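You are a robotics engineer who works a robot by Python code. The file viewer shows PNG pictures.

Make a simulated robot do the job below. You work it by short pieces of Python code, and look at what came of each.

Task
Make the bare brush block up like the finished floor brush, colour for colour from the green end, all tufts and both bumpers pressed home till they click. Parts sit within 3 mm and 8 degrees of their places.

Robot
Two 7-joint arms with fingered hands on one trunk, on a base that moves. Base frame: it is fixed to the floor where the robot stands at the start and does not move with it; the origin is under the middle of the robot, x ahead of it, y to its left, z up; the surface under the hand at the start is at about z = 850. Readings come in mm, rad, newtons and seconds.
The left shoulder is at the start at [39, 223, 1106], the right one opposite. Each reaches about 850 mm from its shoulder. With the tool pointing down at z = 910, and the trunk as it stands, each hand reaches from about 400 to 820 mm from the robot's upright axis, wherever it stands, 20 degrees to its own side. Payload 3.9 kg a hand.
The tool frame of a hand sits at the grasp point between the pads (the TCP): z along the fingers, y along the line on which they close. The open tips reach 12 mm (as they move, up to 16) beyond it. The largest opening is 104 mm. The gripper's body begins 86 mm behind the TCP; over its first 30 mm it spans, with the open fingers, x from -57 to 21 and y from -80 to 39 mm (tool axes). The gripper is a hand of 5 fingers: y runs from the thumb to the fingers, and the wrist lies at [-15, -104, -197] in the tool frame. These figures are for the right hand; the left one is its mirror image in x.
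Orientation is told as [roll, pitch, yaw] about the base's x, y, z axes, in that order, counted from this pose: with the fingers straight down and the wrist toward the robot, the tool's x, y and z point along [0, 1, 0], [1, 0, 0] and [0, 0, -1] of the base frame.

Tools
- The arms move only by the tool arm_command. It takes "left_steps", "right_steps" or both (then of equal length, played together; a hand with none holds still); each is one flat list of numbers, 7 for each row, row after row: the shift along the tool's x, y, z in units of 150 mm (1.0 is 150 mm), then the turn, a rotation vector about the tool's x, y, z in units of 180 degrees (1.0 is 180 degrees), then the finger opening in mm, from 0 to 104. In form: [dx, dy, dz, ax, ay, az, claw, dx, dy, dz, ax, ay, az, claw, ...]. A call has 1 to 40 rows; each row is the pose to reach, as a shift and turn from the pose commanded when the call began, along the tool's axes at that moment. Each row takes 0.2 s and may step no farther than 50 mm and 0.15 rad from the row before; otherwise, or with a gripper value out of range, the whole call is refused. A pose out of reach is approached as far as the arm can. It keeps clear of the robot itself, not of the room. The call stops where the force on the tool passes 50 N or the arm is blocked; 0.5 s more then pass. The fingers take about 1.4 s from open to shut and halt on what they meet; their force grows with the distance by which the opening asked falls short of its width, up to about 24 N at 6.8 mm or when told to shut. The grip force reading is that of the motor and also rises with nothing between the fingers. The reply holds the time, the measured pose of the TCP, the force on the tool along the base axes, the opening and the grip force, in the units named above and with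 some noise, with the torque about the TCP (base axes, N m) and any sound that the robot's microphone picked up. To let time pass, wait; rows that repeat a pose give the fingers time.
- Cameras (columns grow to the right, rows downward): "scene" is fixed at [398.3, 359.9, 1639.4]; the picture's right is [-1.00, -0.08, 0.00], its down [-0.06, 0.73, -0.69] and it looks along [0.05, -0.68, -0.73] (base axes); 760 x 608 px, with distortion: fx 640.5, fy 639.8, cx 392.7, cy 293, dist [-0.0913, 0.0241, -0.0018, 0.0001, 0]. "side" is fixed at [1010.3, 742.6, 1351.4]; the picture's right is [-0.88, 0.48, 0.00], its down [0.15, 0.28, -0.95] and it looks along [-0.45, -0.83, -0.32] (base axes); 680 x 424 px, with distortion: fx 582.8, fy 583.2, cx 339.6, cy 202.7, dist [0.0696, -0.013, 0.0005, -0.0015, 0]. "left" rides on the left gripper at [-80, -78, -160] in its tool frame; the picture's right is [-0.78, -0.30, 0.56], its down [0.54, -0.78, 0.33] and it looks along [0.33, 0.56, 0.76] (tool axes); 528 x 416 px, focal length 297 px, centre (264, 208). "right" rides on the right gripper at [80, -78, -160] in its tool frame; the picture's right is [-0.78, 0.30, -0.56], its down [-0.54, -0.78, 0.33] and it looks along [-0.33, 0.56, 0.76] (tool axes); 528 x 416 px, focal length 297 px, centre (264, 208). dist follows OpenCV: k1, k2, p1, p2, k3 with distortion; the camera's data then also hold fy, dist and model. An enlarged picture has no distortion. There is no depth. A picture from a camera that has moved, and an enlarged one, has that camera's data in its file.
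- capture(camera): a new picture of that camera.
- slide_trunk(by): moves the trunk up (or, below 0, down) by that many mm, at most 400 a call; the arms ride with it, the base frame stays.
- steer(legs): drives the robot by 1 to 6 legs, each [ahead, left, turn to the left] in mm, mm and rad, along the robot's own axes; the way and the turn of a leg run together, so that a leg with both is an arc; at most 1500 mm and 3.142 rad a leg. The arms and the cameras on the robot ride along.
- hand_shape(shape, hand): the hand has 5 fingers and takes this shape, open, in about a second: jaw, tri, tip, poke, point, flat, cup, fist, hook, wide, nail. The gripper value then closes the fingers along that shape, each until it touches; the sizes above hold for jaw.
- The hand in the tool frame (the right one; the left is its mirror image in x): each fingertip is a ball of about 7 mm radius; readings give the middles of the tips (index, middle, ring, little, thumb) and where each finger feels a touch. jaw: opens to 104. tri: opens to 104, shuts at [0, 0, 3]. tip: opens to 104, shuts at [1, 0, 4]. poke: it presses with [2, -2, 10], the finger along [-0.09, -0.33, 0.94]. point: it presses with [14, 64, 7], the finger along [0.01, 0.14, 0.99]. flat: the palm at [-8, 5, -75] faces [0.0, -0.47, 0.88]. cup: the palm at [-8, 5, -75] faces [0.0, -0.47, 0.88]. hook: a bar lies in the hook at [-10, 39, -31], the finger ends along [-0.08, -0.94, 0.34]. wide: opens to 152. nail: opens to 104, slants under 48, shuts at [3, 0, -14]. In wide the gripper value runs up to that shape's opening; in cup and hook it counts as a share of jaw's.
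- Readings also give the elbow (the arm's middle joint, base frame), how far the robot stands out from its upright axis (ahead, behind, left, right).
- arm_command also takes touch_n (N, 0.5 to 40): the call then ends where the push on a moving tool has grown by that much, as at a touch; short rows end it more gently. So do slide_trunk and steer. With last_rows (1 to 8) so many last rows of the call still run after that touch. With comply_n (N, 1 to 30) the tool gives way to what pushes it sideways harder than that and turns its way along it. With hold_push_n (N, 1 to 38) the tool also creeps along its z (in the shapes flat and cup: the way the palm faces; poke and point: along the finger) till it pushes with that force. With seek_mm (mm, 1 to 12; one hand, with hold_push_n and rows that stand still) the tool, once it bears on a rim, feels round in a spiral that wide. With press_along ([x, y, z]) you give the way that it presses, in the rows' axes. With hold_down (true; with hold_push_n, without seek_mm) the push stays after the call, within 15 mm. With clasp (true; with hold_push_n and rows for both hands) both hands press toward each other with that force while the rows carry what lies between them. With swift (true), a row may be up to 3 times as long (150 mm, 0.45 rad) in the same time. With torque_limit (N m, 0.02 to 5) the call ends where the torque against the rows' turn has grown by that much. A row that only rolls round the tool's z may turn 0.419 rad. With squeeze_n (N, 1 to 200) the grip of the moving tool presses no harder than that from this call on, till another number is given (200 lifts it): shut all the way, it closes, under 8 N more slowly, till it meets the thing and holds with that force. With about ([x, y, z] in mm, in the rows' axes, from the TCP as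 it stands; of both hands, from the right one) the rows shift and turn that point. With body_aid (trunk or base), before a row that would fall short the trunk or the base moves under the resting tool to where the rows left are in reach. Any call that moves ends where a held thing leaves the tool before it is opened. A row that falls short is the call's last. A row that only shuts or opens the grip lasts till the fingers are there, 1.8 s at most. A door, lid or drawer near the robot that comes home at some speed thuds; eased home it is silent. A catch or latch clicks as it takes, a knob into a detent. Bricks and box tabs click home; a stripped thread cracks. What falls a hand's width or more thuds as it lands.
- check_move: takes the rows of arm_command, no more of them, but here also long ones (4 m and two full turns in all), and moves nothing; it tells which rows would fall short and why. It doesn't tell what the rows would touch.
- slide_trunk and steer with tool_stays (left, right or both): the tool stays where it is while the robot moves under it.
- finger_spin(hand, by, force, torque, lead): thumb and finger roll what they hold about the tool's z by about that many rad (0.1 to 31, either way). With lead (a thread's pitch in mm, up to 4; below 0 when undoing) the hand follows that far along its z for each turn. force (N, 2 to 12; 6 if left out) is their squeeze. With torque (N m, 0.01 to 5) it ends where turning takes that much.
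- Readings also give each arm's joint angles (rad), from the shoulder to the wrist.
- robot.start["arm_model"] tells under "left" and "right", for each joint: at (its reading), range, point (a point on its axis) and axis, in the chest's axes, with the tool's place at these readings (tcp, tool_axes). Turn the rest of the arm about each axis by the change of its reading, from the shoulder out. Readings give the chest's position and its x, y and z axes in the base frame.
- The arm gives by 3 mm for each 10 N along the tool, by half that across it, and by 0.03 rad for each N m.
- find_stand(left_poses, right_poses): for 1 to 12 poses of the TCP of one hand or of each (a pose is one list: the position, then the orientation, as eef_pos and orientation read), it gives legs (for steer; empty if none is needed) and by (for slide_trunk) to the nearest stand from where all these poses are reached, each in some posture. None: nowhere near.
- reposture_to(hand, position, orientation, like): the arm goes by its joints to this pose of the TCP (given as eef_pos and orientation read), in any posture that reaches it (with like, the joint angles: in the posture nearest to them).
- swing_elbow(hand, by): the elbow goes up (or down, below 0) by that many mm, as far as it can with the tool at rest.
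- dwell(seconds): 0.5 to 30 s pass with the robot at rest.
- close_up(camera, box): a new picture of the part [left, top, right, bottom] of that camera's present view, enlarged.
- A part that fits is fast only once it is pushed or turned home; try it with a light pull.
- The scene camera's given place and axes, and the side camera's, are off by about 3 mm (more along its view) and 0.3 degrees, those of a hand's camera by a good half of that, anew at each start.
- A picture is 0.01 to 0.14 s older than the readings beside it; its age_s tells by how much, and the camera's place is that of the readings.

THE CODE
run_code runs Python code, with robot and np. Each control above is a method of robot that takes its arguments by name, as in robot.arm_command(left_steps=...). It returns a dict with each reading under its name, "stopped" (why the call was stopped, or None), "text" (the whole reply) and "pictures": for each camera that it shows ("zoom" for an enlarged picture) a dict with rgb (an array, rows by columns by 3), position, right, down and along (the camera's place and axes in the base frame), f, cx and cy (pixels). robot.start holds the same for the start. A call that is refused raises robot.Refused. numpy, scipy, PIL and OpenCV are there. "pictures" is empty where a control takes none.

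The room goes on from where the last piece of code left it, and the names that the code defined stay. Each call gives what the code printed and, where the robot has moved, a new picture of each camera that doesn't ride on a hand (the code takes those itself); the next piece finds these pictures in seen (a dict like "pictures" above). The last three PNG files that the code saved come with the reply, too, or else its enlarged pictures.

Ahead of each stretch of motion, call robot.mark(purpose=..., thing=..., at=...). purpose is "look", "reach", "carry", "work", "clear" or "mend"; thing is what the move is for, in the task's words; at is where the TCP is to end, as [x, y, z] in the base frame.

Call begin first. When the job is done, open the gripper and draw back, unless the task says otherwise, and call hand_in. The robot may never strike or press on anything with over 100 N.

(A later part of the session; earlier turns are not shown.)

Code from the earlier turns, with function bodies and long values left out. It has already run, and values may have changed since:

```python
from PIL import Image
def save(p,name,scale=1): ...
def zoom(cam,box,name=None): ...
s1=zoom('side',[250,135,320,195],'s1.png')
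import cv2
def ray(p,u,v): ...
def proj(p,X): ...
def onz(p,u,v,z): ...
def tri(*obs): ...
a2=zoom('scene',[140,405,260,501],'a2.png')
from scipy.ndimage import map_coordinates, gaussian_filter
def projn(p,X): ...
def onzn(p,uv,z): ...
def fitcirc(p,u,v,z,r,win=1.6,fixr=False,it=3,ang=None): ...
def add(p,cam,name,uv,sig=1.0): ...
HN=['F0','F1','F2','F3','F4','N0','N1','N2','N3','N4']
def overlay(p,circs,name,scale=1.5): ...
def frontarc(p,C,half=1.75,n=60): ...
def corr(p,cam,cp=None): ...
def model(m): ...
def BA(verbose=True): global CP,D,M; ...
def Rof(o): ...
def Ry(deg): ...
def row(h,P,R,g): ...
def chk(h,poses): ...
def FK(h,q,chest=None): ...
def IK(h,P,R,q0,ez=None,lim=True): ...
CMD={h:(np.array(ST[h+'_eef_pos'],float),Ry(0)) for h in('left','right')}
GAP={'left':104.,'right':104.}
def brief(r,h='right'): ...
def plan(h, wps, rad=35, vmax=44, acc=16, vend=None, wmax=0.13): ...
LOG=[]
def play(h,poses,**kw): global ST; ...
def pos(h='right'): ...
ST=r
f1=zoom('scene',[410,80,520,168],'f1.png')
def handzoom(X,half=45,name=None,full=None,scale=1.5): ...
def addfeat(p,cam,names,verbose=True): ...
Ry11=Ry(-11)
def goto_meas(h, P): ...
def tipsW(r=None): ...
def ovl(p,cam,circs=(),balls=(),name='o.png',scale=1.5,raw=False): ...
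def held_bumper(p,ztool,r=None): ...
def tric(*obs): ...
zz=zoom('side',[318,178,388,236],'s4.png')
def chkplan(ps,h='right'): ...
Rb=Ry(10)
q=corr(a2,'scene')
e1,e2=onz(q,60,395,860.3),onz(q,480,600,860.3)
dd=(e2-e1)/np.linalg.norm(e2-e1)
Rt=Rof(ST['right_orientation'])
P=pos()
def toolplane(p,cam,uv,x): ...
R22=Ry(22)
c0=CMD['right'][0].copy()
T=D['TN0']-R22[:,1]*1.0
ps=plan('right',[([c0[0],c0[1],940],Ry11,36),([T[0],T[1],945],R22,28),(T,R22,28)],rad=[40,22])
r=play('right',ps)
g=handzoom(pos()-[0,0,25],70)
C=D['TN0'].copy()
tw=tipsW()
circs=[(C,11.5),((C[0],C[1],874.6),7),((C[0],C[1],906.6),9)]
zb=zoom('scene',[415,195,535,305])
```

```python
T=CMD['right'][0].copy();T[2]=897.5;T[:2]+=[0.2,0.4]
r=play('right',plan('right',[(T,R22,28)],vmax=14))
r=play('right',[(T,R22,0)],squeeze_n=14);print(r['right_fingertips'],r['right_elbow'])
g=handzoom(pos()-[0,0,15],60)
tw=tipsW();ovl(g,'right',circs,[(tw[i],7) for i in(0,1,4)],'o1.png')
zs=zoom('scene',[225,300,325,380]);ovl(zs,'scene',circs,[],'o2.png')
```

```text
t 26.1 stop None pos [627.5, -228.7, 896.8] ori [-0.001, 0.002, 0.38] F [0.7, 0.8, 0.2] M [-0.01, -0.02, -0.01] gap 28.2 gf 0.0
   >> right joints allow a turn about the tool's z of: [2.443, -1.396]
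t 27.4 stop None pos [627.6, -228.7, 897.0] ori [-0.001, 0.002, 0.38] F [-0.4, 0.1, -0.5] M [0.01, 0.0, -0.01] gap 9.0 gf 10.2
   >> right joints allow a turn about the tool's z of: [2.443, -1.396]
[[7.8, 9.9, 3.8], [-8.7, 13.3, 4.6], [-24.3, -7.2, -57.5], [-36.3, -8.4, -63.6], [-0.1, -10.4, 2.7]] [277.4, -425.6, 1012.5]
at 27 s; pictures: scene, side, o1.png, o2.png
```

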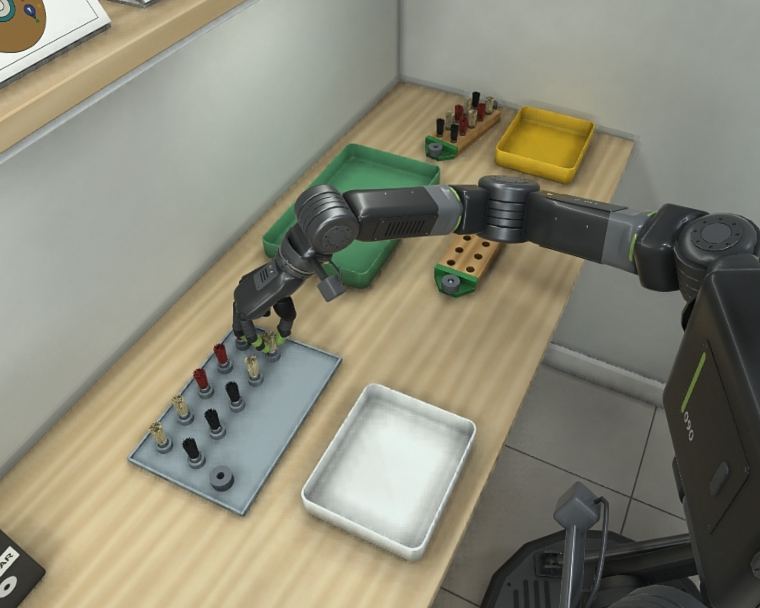

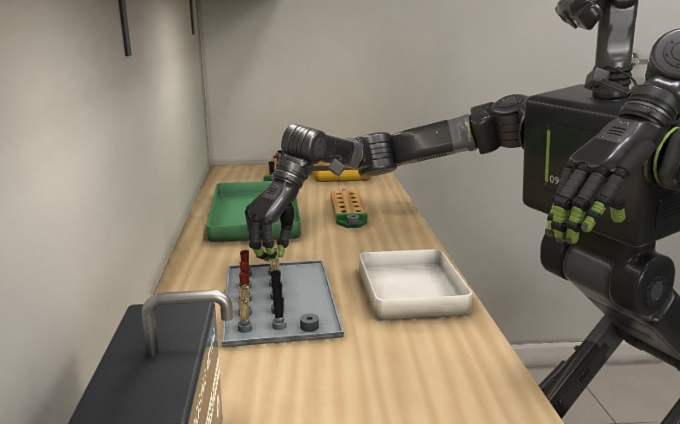

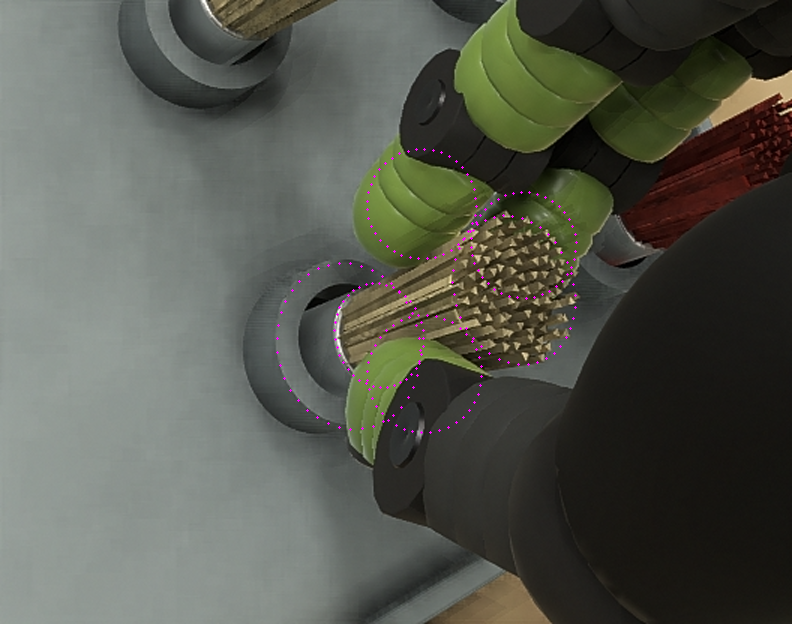

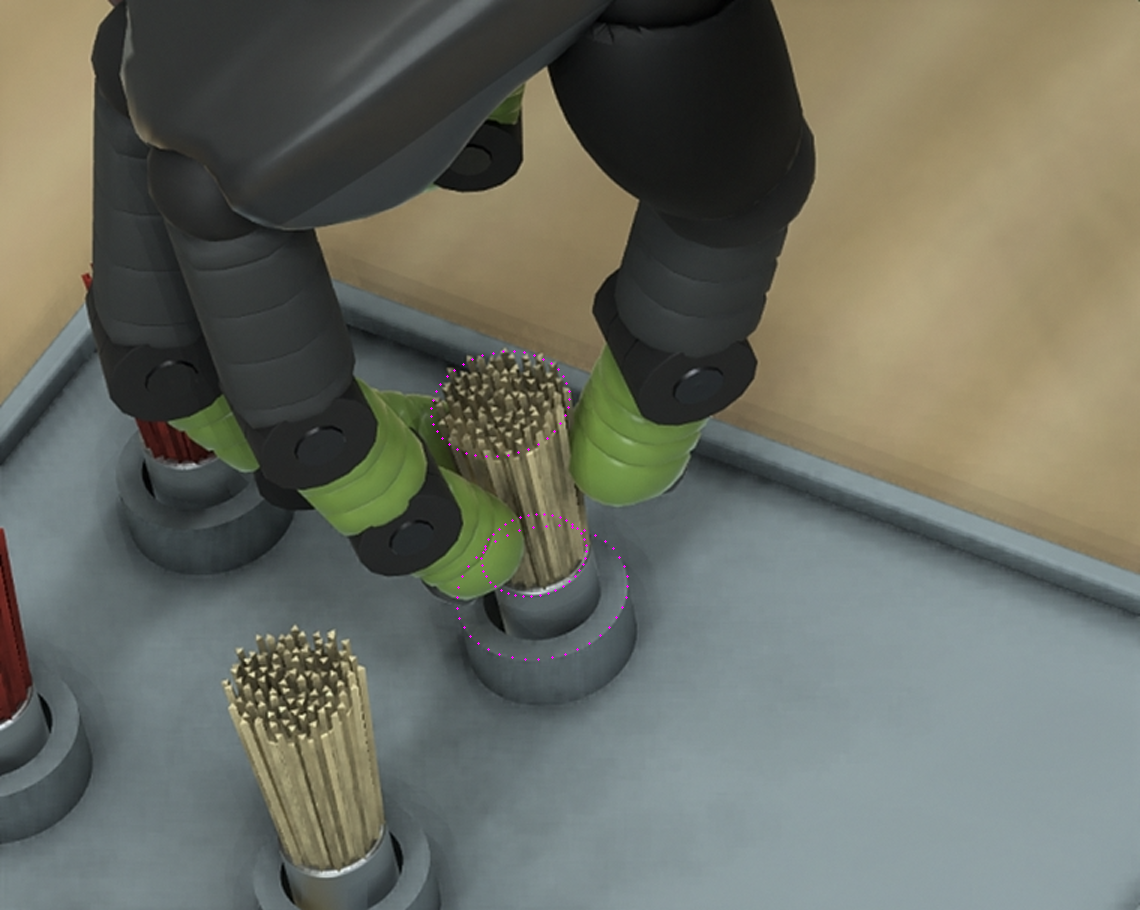

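```python
c0=CMD['right'][0].copy()
T=D['N4'].copy();T[2]=922
robot.mark(purpose='carry',thing='cream tuft',at=[float(T[0]),float(T[1]),901.])
ps=plan('right',[([c0[0],c0[1],955],R22,0),([T[0],T[1],955],R22,0),(T,R22,0)],rad=[35,28])
print(len(ps),chkplan(ps))
r=play('right',ps+[ps[-1]]);print(T,r['right_fingertips'],r['right_joint angles'],r['right_elbow'])
def fixzoom(cam,X,w,name=None):
    p=corr(robot.start['pictures'][cam],cam);u,v=proj(p,X);H,W=p['rgb'].shape[:2];hh=w*H/W
    return zoom(cam,[int(u-w),int(v-hh),int(u+w),int(v+hh)],name)
X=D['N4']+[0,0,22]
g=handzoom(pos()-[0,0,25],55);zs=fixzoom('scene',X,40);zz=fixzoom('side',X,36)
P=pos();circs=[(D['N4'],7.4),(D['N3'],7.4),(D['F4'],7.4),(D['F3'],7.4),(P+[0,0,-40.4],7),(P+[0,0,-22.4],7),(P+[0,0,9.6],9)]
ovl(g,'right',circs,[],'o1.png');ovl(zs,'scene',circs,[],'o2.png');ovl(zz,'side',circs,[],'o3.png')
```

```text
17 every row is in reach
t 31.8 stop None pos [267.1, -557.4, 922.2] ori [-0.001, 0.0, 0.38] F [0.1, 0.7, 0.0] M [0.02, 0.01, -0.04] gap 8.7 gf 14.1
   >> right joints allow a turn about the tool's z of: [0.698, -1.571]
[ 268.04 -558.72  922.  ] [[9.8, 8.6, 3.2], [-9.0, 12.1, 2.8], [-24.9, -4.9, -65.9], [-36.9, -5.8, -70.7], [-0.1, -10.1, 1.6]] [1.215, 2.14, -1.339, 1.855, 2.257, -0.881, -0.887] [-105.7, -507.8, 1181.9]
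at 32 s; pictures: scene, side, o1.png, o2.png, o3.png
```

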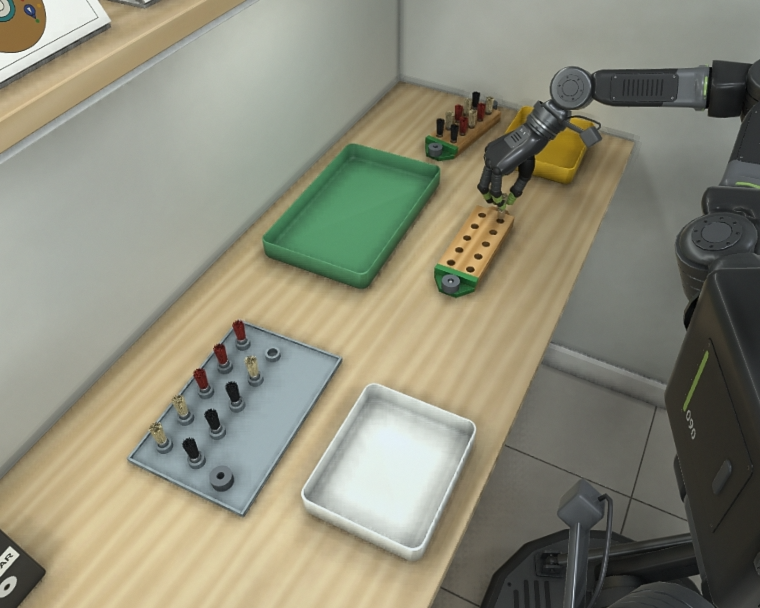

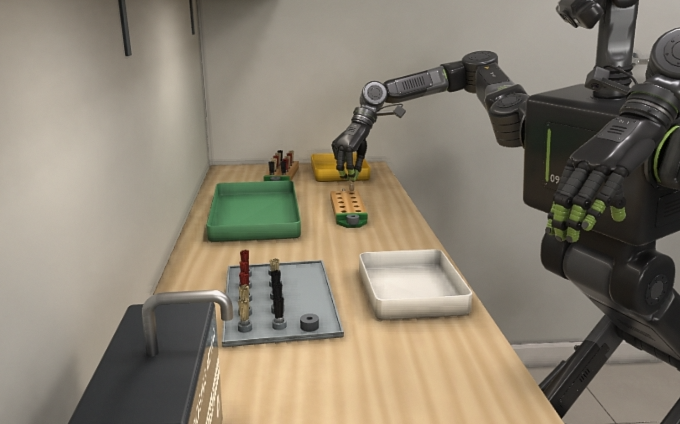

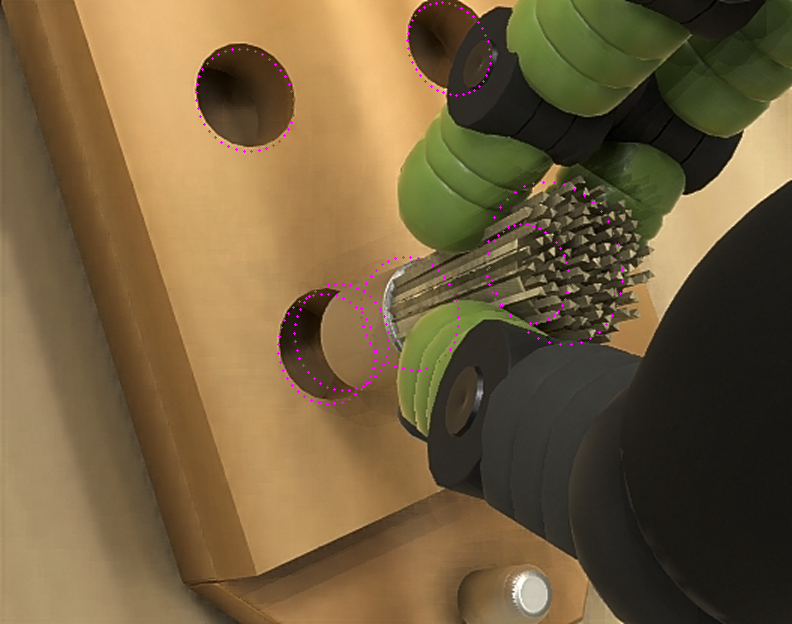

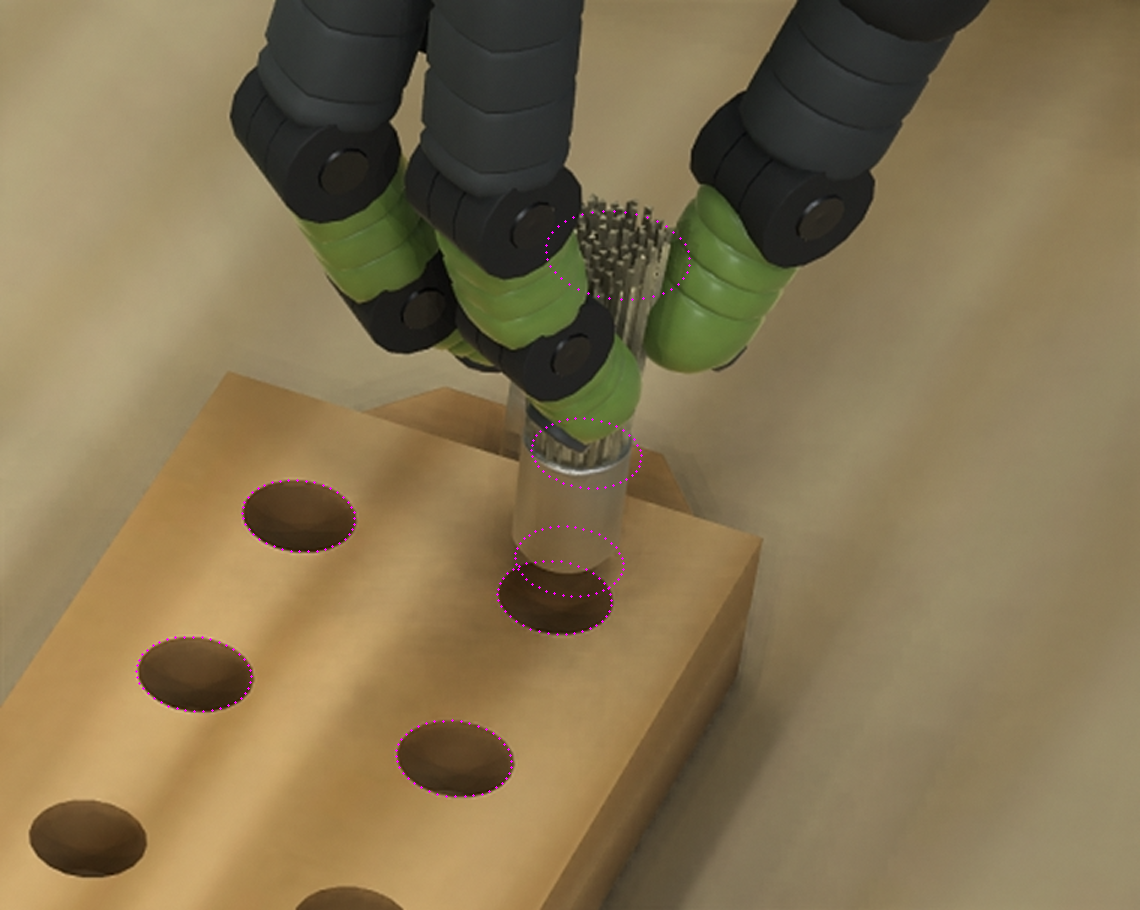

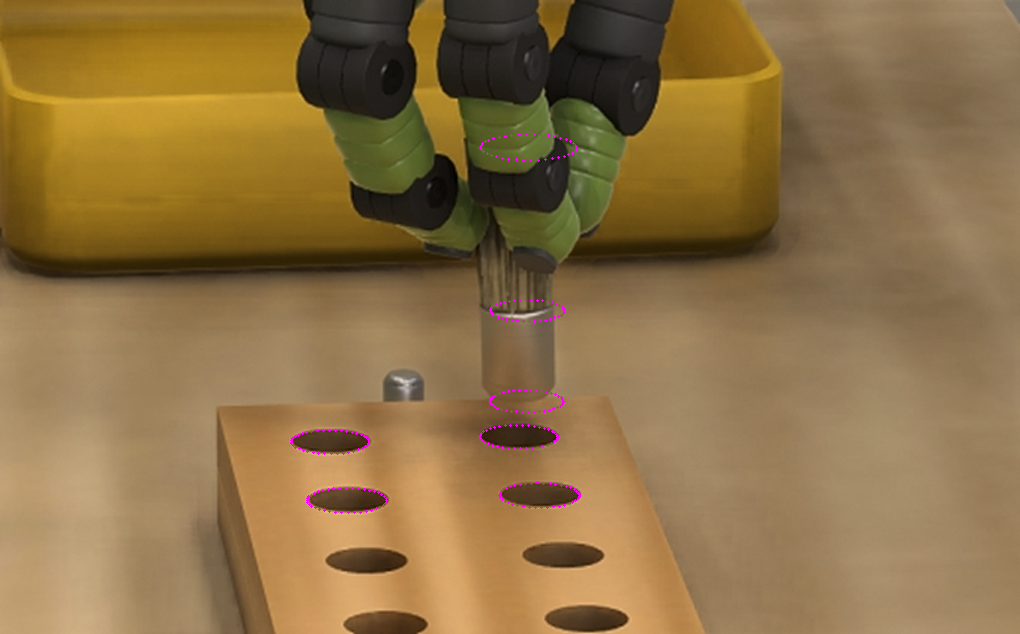

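```python
from scipy.optimize import minimize
def grads(p,s=1.0):
    im=np.log(p['rgb'].astype(float)+12)
    return np.stack([gaussian_filter(im[...,c],s,order=(0,1)) for c in range(3)],-1),np.stack([gaussian_filter(im[...,c],s,order=(1,0)) for c in range(3)],-1)
def ferr_edges(q,x,cam):
    A=x[:3];d=np.array([x[3]/30,x[4]/30,1.]);d/=np.linalg.norm(d)
    w=q['position']-A;w-=d*(w@d);w/=np.linalg.norm(w);s=np.cross(d,w)
    E=[]
    th=np.linspace(-1.1,1.1,20) if cam!='right' else np.linspace(-1.0,.5,20)
    arc=lambda c,r,th:c+r*(np.outer(np.cos(th),w)+np.outer(np.sin(th),s))
    E.append(arc(A,6.7,th))
    th=np.linspace(-1.0,1.0,20)
    E.append(arc(A-d*17.7,6.4,th))
    t=np.linspace(1.5,16,20)
    for sg in(-1,1):
        if cam=='right' and sg==1: continue
        E.append(A-np.outer(t,d)+sg*7*s)
    return E
def ferr_fit(views,x0):
    def score(x,G):
        S=0
        for (q,cam),(gx,gy) in zip(views,G):
            for e in ferr_edges(q,x,cam):
                P=projn(q,e);T=np.gradient(P,axis=0);N=np.stack([T[:,1],-T[:,0]],1);N/=np.linalg.norm(N,axis=1)[:,None]
                v=np.stack([map_coordinates(gx[...,c],[P[:,1],P[:,0]],order=1,mode='nearest')*N[:,0]+map_coordinates(gy[...,c],[P[:,1],P[:,0]],order=1,mode='nearest')*N[:,1] for c in range(3)],1)
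                S+=np.mean(np.sqrt(np.linalg.norm(v,axis=1)+1e-4))
        return -S
    G2=[grads(q,2.5) for q,c in views];G1=[grads(q,1.2) for q,c in views]
    rng=np.random.default_rng(0)
    cand=[x0+rng.normal(size=5)*[1.3,1.3,1.3,.6,.6] for i in range(250)]+[x0]
    cand.sort(key=lambda x:score(x,G2));out=[]
    for x in cand[:5]:
        o=minimize(score,x,args=(G2,),method='Nelder-Mead',options=dict(initial_simplex=np.vstack([x,x+np.eye(5)*.7]),xatol=.05,fatol=1e-3,maxfev=250))
        out.append((o.fun,o.x))
    out.sort(key=lambda a:a[0]);x=out[0][1]
    o=minimize(score,x,args=(G1,),method='Nelder-Mead',options=dict(initial_simplex=np.vstack([x,x+np.eye(5)*.3]),xatol=.02,fatol=1e-4,maxfev=400))
    return o.x,o.fun
def handfix(g,names):
    q=corr(g,'right');ds=[]
    for n in names:
        uv=projn(q,D[n])[0]
        if not(35<uv[0]<528-35 and 35<uv[1]<416-35): continue
        c,r_,e=fitcirc(q,*uv,D[n][2],7.4,win=2.2,fixr=True)
        if e<.5: ds.append(onzn(q,c,D[n][2])[0]-D[n])
    print('hand cam shift',np.round(ds,2).tolist())
    if ds: q['position']=q['position']-np.median(ds,0)
    return q
def panel(views,x,hole,name='o1.png'):
    ims=[]
    for q,cam in views:
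        c=projn(q,x[:3]-[0,0,12])[0];k=q['f']/((x[:3]-q['position'])@q['along']);sc_=420/(56*k)
        Mx=np.array([[sc_,0,210-c[0]*sc_],[0,sc_,210-c[1]*sc_]])
        im=cv2.warpAffine(q['rgb'].astype(np.uint8),Mx,(420,420),flags=cv2.INTER_CUBIC).copy()
        th=np.linspace(0,2*np.pi,24,endpoint=False)
        for e in ferr_edges(q,x,cam):
            for u in projn(q,e[::2])@Mx[:,:2].T+Mx[:,2]: cv2.circle(im,(int(round(u[0])),int(round(u[1]))),1,(255,0,255),-1)
        for u in projn(q,hole+7.4*np.stack([np.cos(th),np.sin(th),0*th],1))@Mx[:,:2].T+Mx[:,2]: cv2.circle(im,(int(round(u[0])),int(round(u[1]))),1,(0,255,255),-1)
        ims.append(im)
    Image.fromarray(np.hstack(ims)).save(name)
import time
t0=time.time()
views=[(handfix(g,['N3']),'right'),(corr(zs,'scene'),'scene'),(corr(zz,'side'),'side')]
x,f=ferr_fit(views,np.r_[P+[0.7,-1.2,-20.8],0,0]);print(x,f,x[:3]-P,time.time()-t0)
def bottom(x): 
    d=np.array([x[3]/30,x[4]/30,1.]);d/=np.linalg.norm(d);return x[:3]-18*d
print('bottom-hole',bottom(x)-D['N4'],'tilt deg',np.degrees(x[3:]/30))
panel(views,x,D['N4'])
```

```text
hand cam shift [[0.54, 0.52, 0.0]]
[ 268.02 -559.38  901.02    0.2     0.62] -4.193736881198363 [  0.92  -1.98 -21.18] 6.646771669387817
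bottom-hole [-0.15 -1.03  8.53] tilt deg [0.39 1.18]
at 32 s; pictures: o1.png
```

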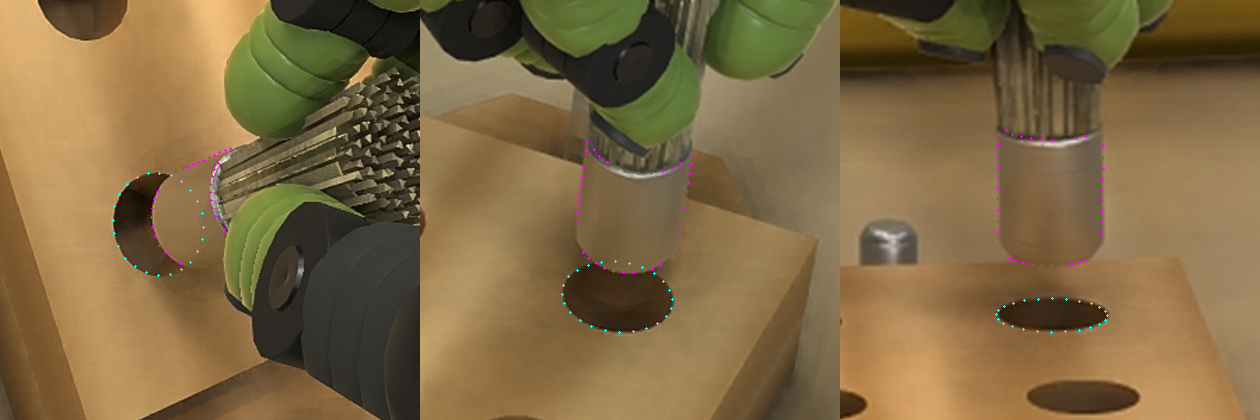

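```python
def measure(hole,nb,x0off,name='o1.png'):
    global g,zs,zz
    X=D[hole]+[0,0,22]
    g=handzoom(pos()-[0,0,25],55);zs=fixzoom('scene',X,40);zz=fixzoom('side',X,36)
    views=[(handfix(g,nb),'right'),(corr(zs,'scene'),'scene'),(corr(zz,'side'),'side')]
    x,f=ferr_fit(views,np.r_[pos()+x0off[:3],x0off[3:]])
    e=bottom(x)-D[hole]
    print('fit',round(f,2),'in hand',x[:3]-pos(),'bottom-hole',e,'tilt',np.degrees(x[3:]/30))
    panel(views,x,D[hole],name);return x,e
XO=np.r_[x[:3]-P,x[3:]]
c0=CMD['right'][0].copy();dxy=np.array([.15,1.0,0])
r=play('right',[(c0+dxy*a-[0,0,z],R22,0) for a,z in((.6,2.5),(1,5.5),(1,7))])
x,e=measure('N4',['N3'],XO)
```

```text
t 32.7 stop None pos [269.1, -557.8, 915.5] ori [-0.001, 0.0, 0.38] F [-0.1, 0.1, -0.1] M [0.0, 0.01, 0.0] gap 8.7 gf 13.5
   >> right joints allow a turn about the tool's z of: [0.698, -1.745]
hand cam shift [[-1.59, -1.07, 0.0]]
fit -4.5 in hand [  1.51  -0.23 -21.06] bottom-hole [1.49 0.48 1.97] tilt [3.41 0.67]
at 33 s; pictures: scene, side, o1.png
```

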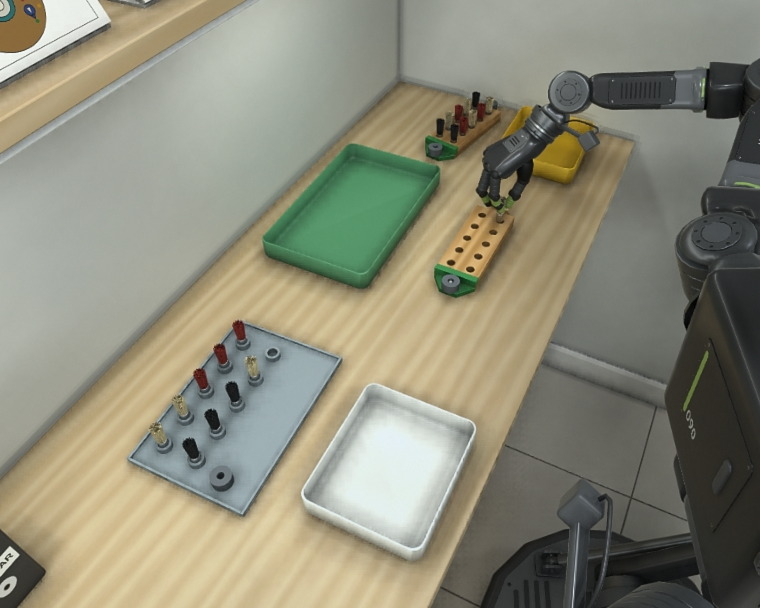

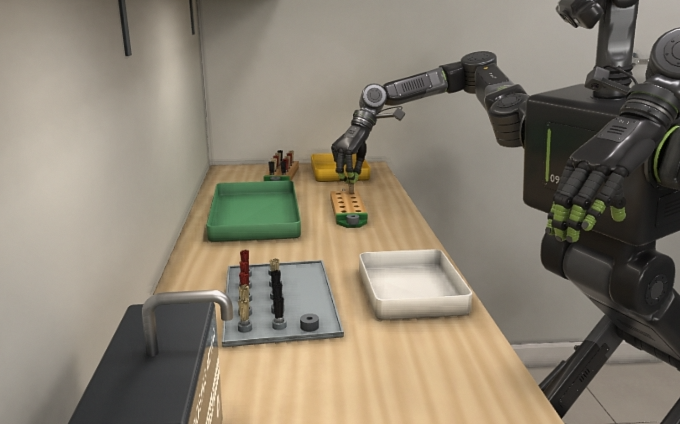

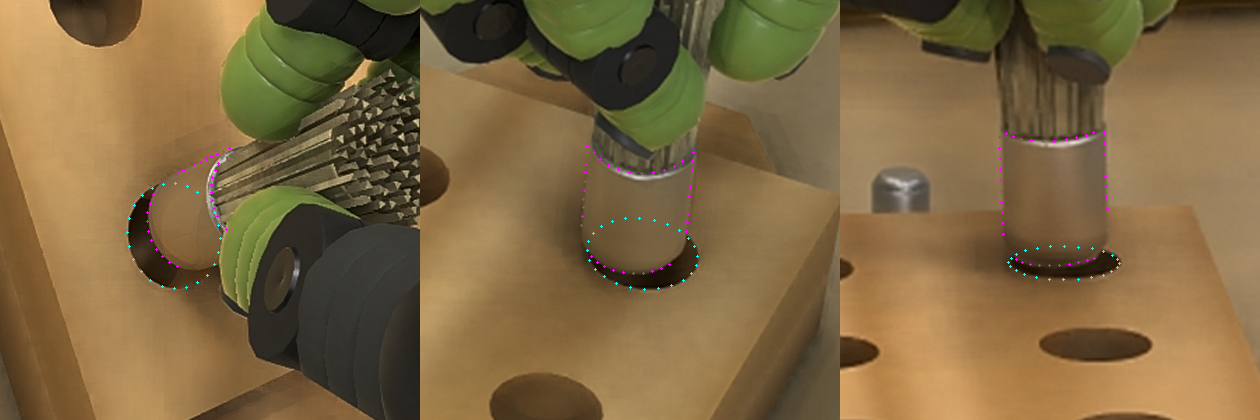

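```python
for i in range(4):
    r_=robot.capture(camera='right');p=r_['pictures']['right'];print(r_.get('time'),r_.get('right_eef_pos'),p['position'],p['along']*100,p['age_s'])
print(g['position'],g['along']*100,ST['chest position'],LOG[-2]['chest position'],ST['right_joint angles'],ST['right_elbow'])
g2=handzoom(D['N4'],85)
q=corr(g2,'right')
for n in ('N3','N2','F3','F2'):
    uv=projn(q,D[n])[0]
    c,r_,e_=fitcirc(q,*uv,D[n][2],7.4,win=2.5);print(n,uv,onzn(q,c,D[n][2])[0]-D[n],r_,e_)
ovl(g2,'right',[(D[n],7.4) for n in HN]+[(D['P1'],3)],[],'o2.png')
x,e=measure('N4',['N3'],XO)
```

```text
None None [ 165.6 -513.  1074.9] [ 64.08 -10.57 -76.04] 0.115
None None [ 165.6 -513.  1074.9] [ 64.08 -10.57 -76.04] 0.115
None None [ 165.6 -513.  1074.9] [ 64.08 -10.57 -76.04] 0.115
None None [ 165.6 -513.  1074.9] [ 64.08 -10.57 -76.04] 0.115
[ 165.6 -513.  1074.9] [ 64.08 -10.57 -76.04] [-2.4, -0.6, 1109.5] [-2.5, -0.6, 1109.5] [1.216, 2.133, -1.358, 1.857, 2.253, -0.862, -0.89] [-100.4, -511.3, 1178.3]
N3 [228.88  99.9 ] [-1.6  -0.99  0.  ] 7.40731636278161 0.00798842332958587
N2 [194.16  -4.87] [-1.64 -0.92  0.  ] 7.483207861014226 0.21113642774827024
F3 [318.15  77.95] [-1.69 -0.35  0.  ] 6.969932286145853 0.4478840722808096
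F2 [284.58 -17.07] [-2.2  -1.66  0.  ] 6.563556534793554 0.4050610839433689
hand cam shift [[-1.59, -1.08, 0.0]]
fit -4.5 in hand [  1.51  -0.23 -21.06] bottom-hole [1.49 0.49 1.98] tilt [3.44 0.65]
at 33 s; pictures: o2.png, o1.png
```

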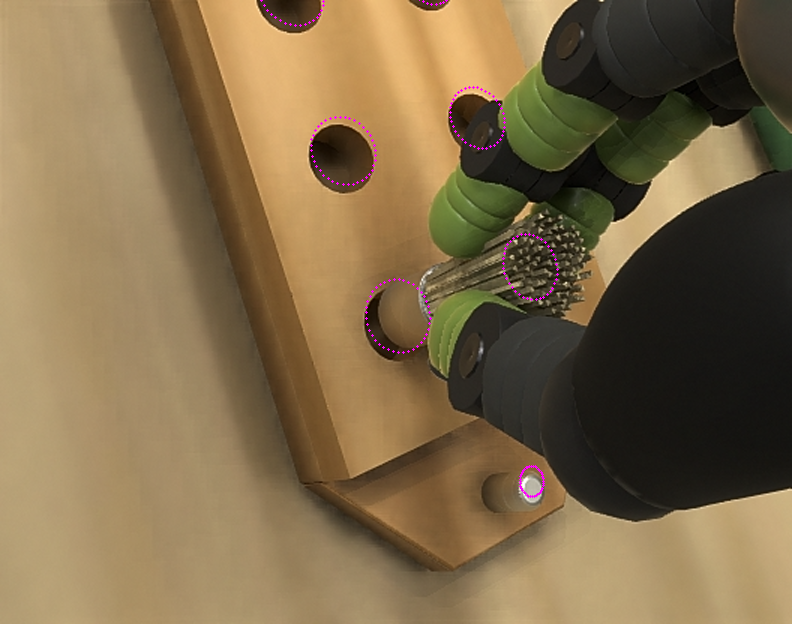

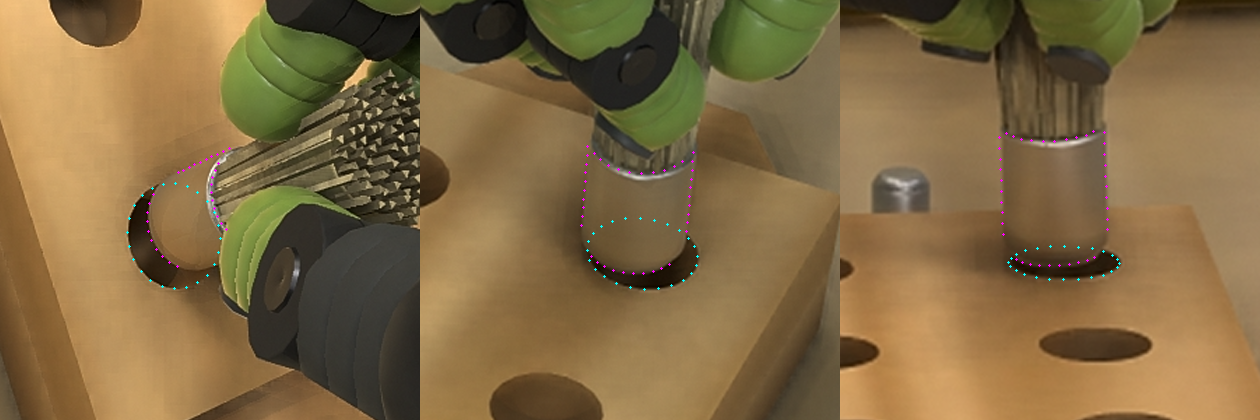

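```python
r=robot.dwell(seconds=0.5);ST=r;brief(r);print(r['right_joint angles'],r['right_elbow'],CMD['right'][0])
x,e=measure('N4',['N3'],XO)
```

```text
t 33.2 stop None pos [269.1, -557.6, 915.5] ori [-0.003, -0.001, 0.382] F [0.5, -0.2, 0.6] M [0.0, 0.01, 0.02] gap 8.7 gf 13.9
[1.216, 2.133, -1.358, 1.857, 2.251, -0.862, -0.89] [-100.4, -511.3, 1178.3] [ 268.19 -557.72  915.  ]
hand cam shift [[-1.39, -1.15, 0.0]]
fit -4.48 in hand [  1.54  -0.15 -21.3 ] bottom-hole [1.51 0.64 1.73] tilt [3.48 1.07]
at 33 s; pictures: scene, side, o1.png
```

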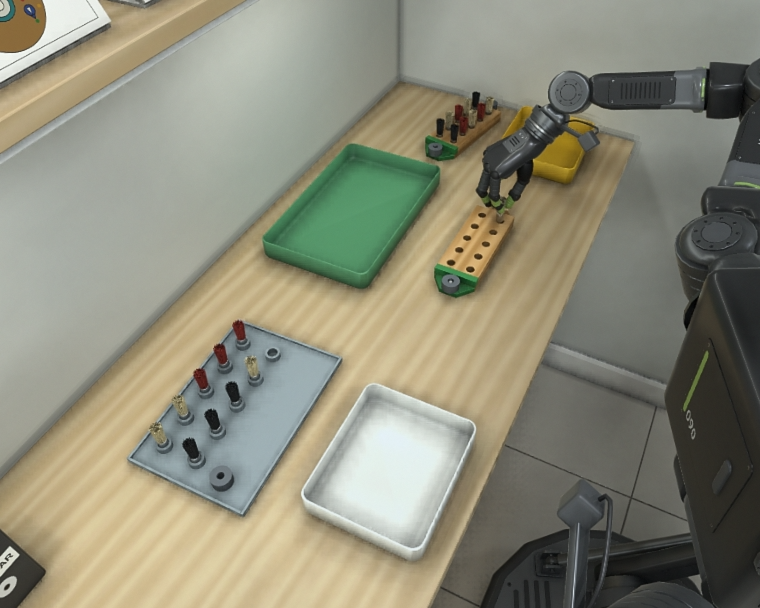

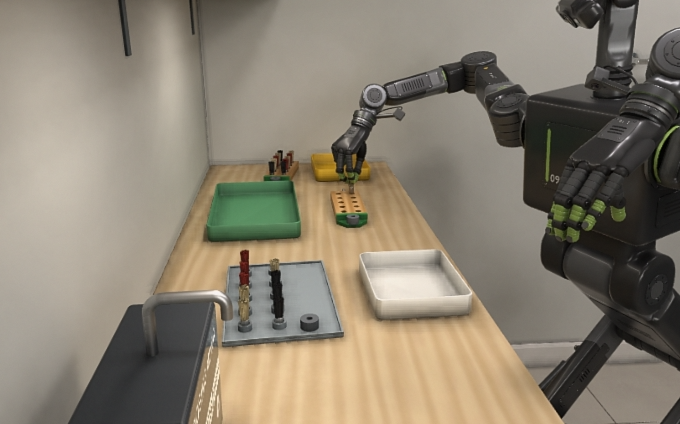

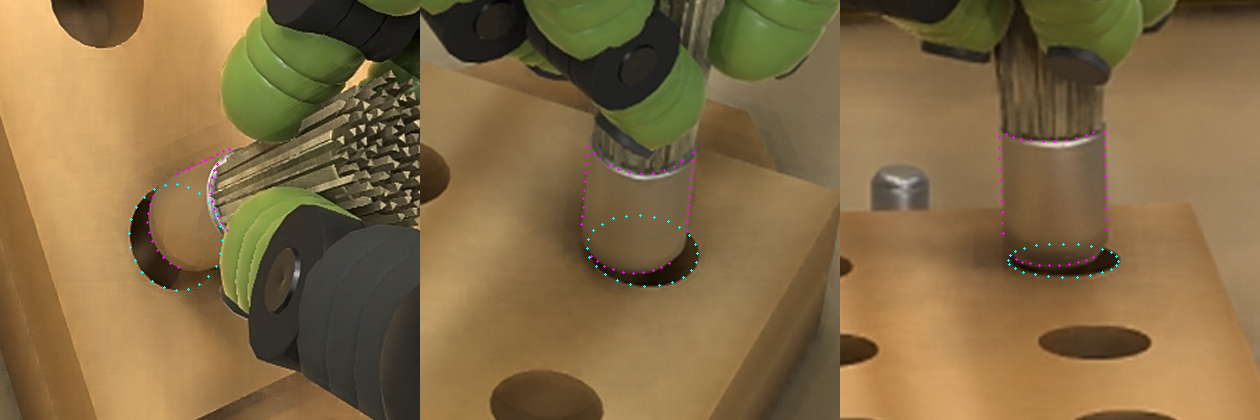

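```python
c0=CMD['right'][0].copy();dxy=np.array([-1.5,-.6,0])
ps=[(c0+dxy*a-[0,0,z],R22,0) for a,z in((1,0.7),(1,2.5),(1,5),(1,8),(1,11))]
r=play('right',ps,touch_n=3)
if not r['stopped']: CMD['right']=(ps[-1][0],R22)
X=D['N4']+[0,0,22];zs=fixzoom('scene',X,40,'o2.png');zz=fixzoom('side',X,36,'o3.png')
```

```text
t 34.8 stop None pos [265.6, -558.7, 903.4] ori [-0.003, -0.001, 0.382] F [0.3, -0.1, -0.1] M [0.01, -0.05, 0.05] gap 7.6 gf 14.1
   >> right joints allow a turn about the tool's z of: [0.524, -1.745]
at 35 s; pictures: scene, side, o2.png, o3.png
```

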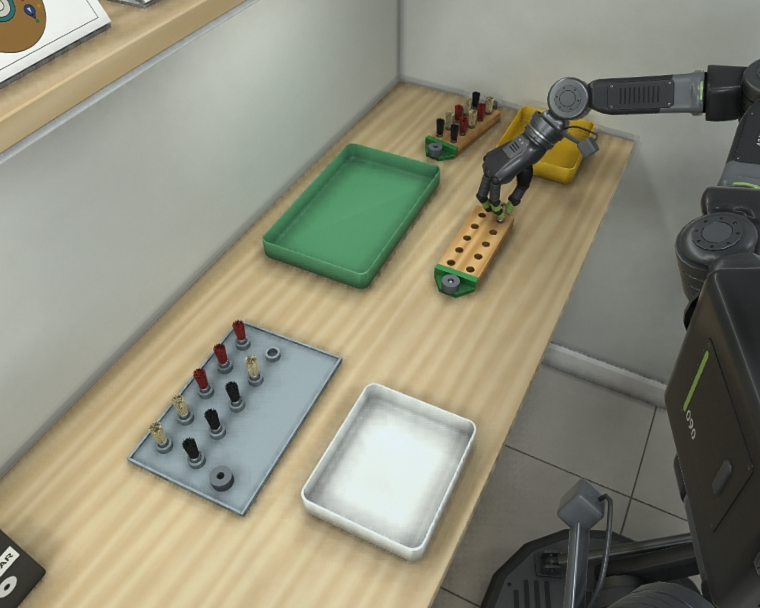

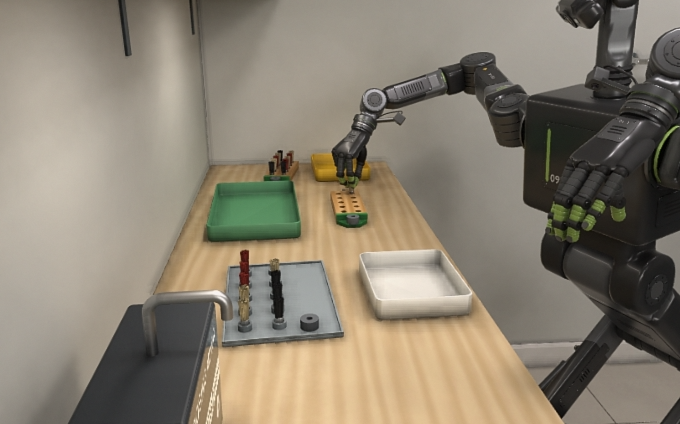

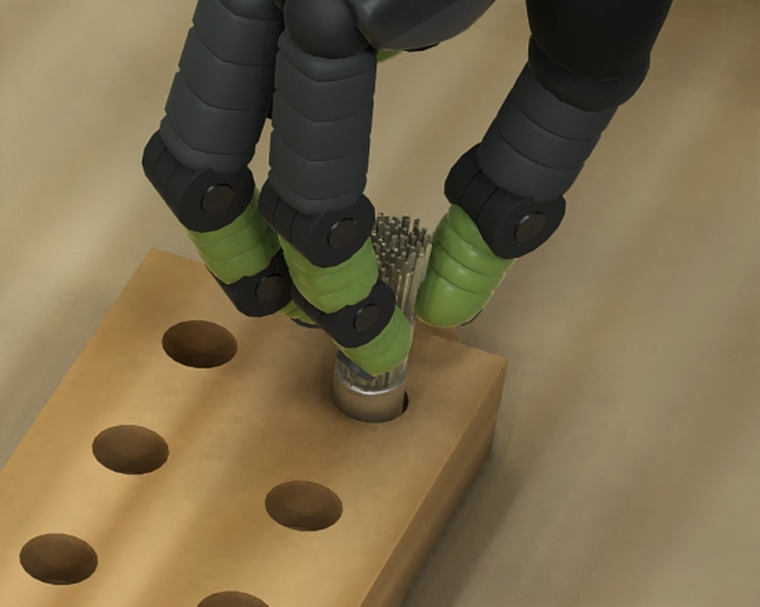

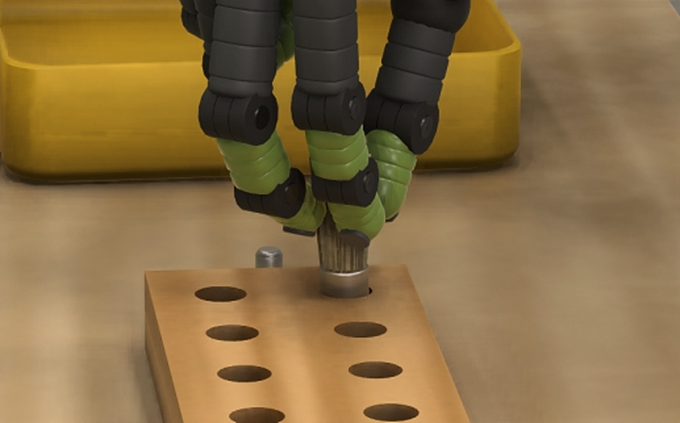

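```python
cm=CMD['right'][0].copy()
robot.mark(purpose='work',thing='cream tuft, press home',at=[float(cm[0]),float(cm[1]),899.])
r=play('right',[(cm,R22,0)]*6,hold_push_n=13);print(r['right_fingertips'])
zs=fixzoom('scene',X,40,'o2.png');zz=fixzoom('side',X,36,'o3.png')
```

```text
t 36.2 stop None pos [265.7, -556.7, 900.5] ori [-0.007, -0.005, 0.378] F [-2.3, -0.4, 11.9] M [0.01, 0.02, -0.01] gap 8.6 gf 13.9
   >> right joints allow a turn about the tool's z of: [0.524, -1.745]
   >> heard: snap
[[8.4, 7.7, 2.6], [-9.0, 12.1, 2.8], [-24.9, -4.9, -65.9], [-36.9, -5.8, -70.7], [-0.9, -10.9, 3.2]]
at 36 s; pictures: scene, side, o2.png, o3.png
```

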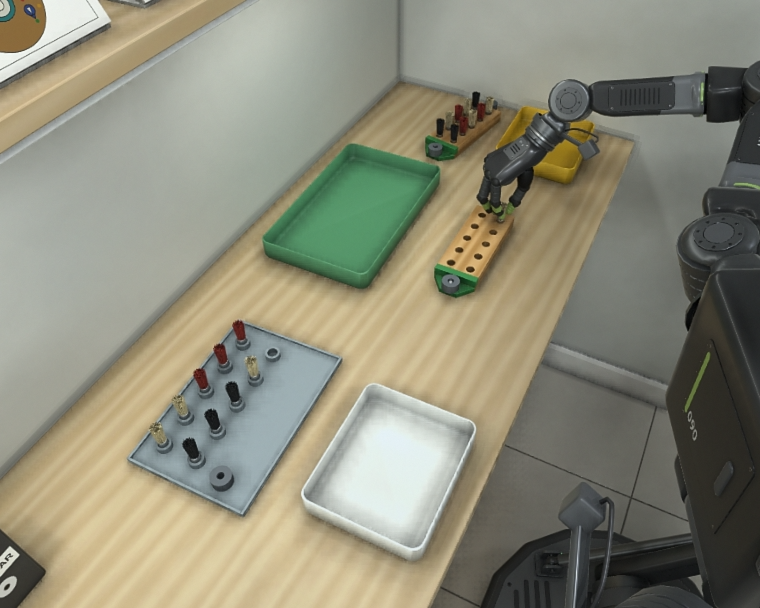

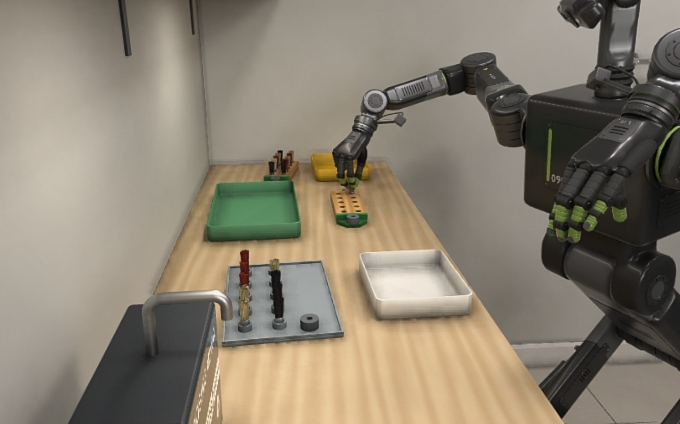

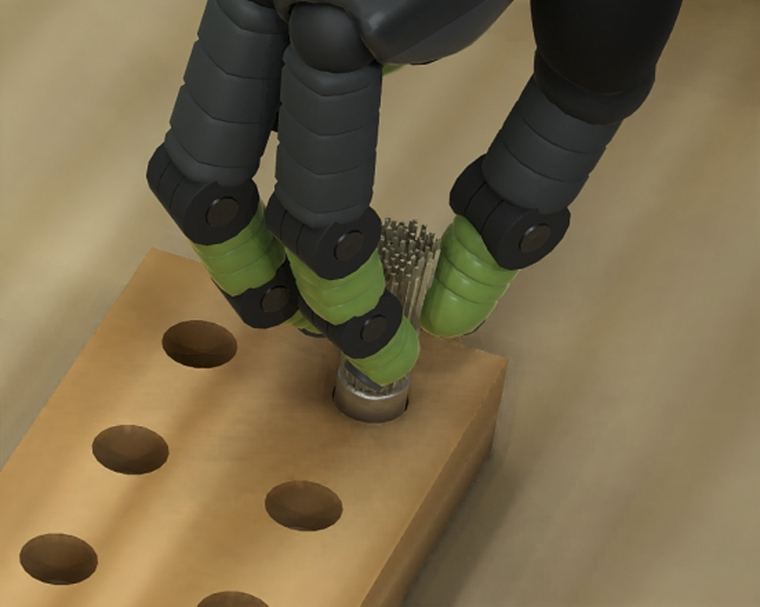

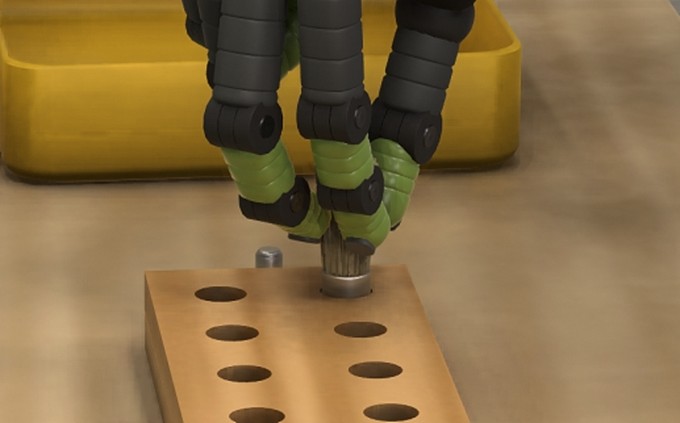

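```python
robot.mark(purpose='work',thing='cream tuft, light pull',at=[float(cm[0]),float(cm[1]),903.])
c0=CMD['right'][0].copy()
r=play('right',[(c0+[0,0,4.5],R22,0)]+[(c0+[0,0,8],R22,0)]*3)
zz=fixzoom('side',X,36);H=D['N4']
ovl(zz,'side',[(H,7.4),(H+[0,0,6],7),(D['F4'],7.4)],[],'o1.png')
# finished brush, near row first tuft
Hf,_=tric((f1,'scene',(300,424)),(s1,'side',(330,277)));print(Hf)
ovl(f1,'scene',[(Hf,7.4),(Hf+[0,0,6],7),(Hf+[0,0,38],9)],[],'o2.png')
ovl(s1,'side',[(Hf,7.4),(Hf+[0,0,6],7),(Hf+[0,0,38],9)],[],'o3.png')
```

```text
t 37.1 stop None pos [266.0, -557.2, 901.7] ori [-0.003, -0.001, 0.382] F [0.4, -0.3, -1.5] M [0.04, -0.03, 0.02] gap 8.6 gf 14.4
   >> right joints allow a turn about the tool's z of: [0.524, -1.745]
[ 355.86 -814.92  875.48]
at 37 s; pictures: scene, side, o1.png, o2.png, o3.png
```

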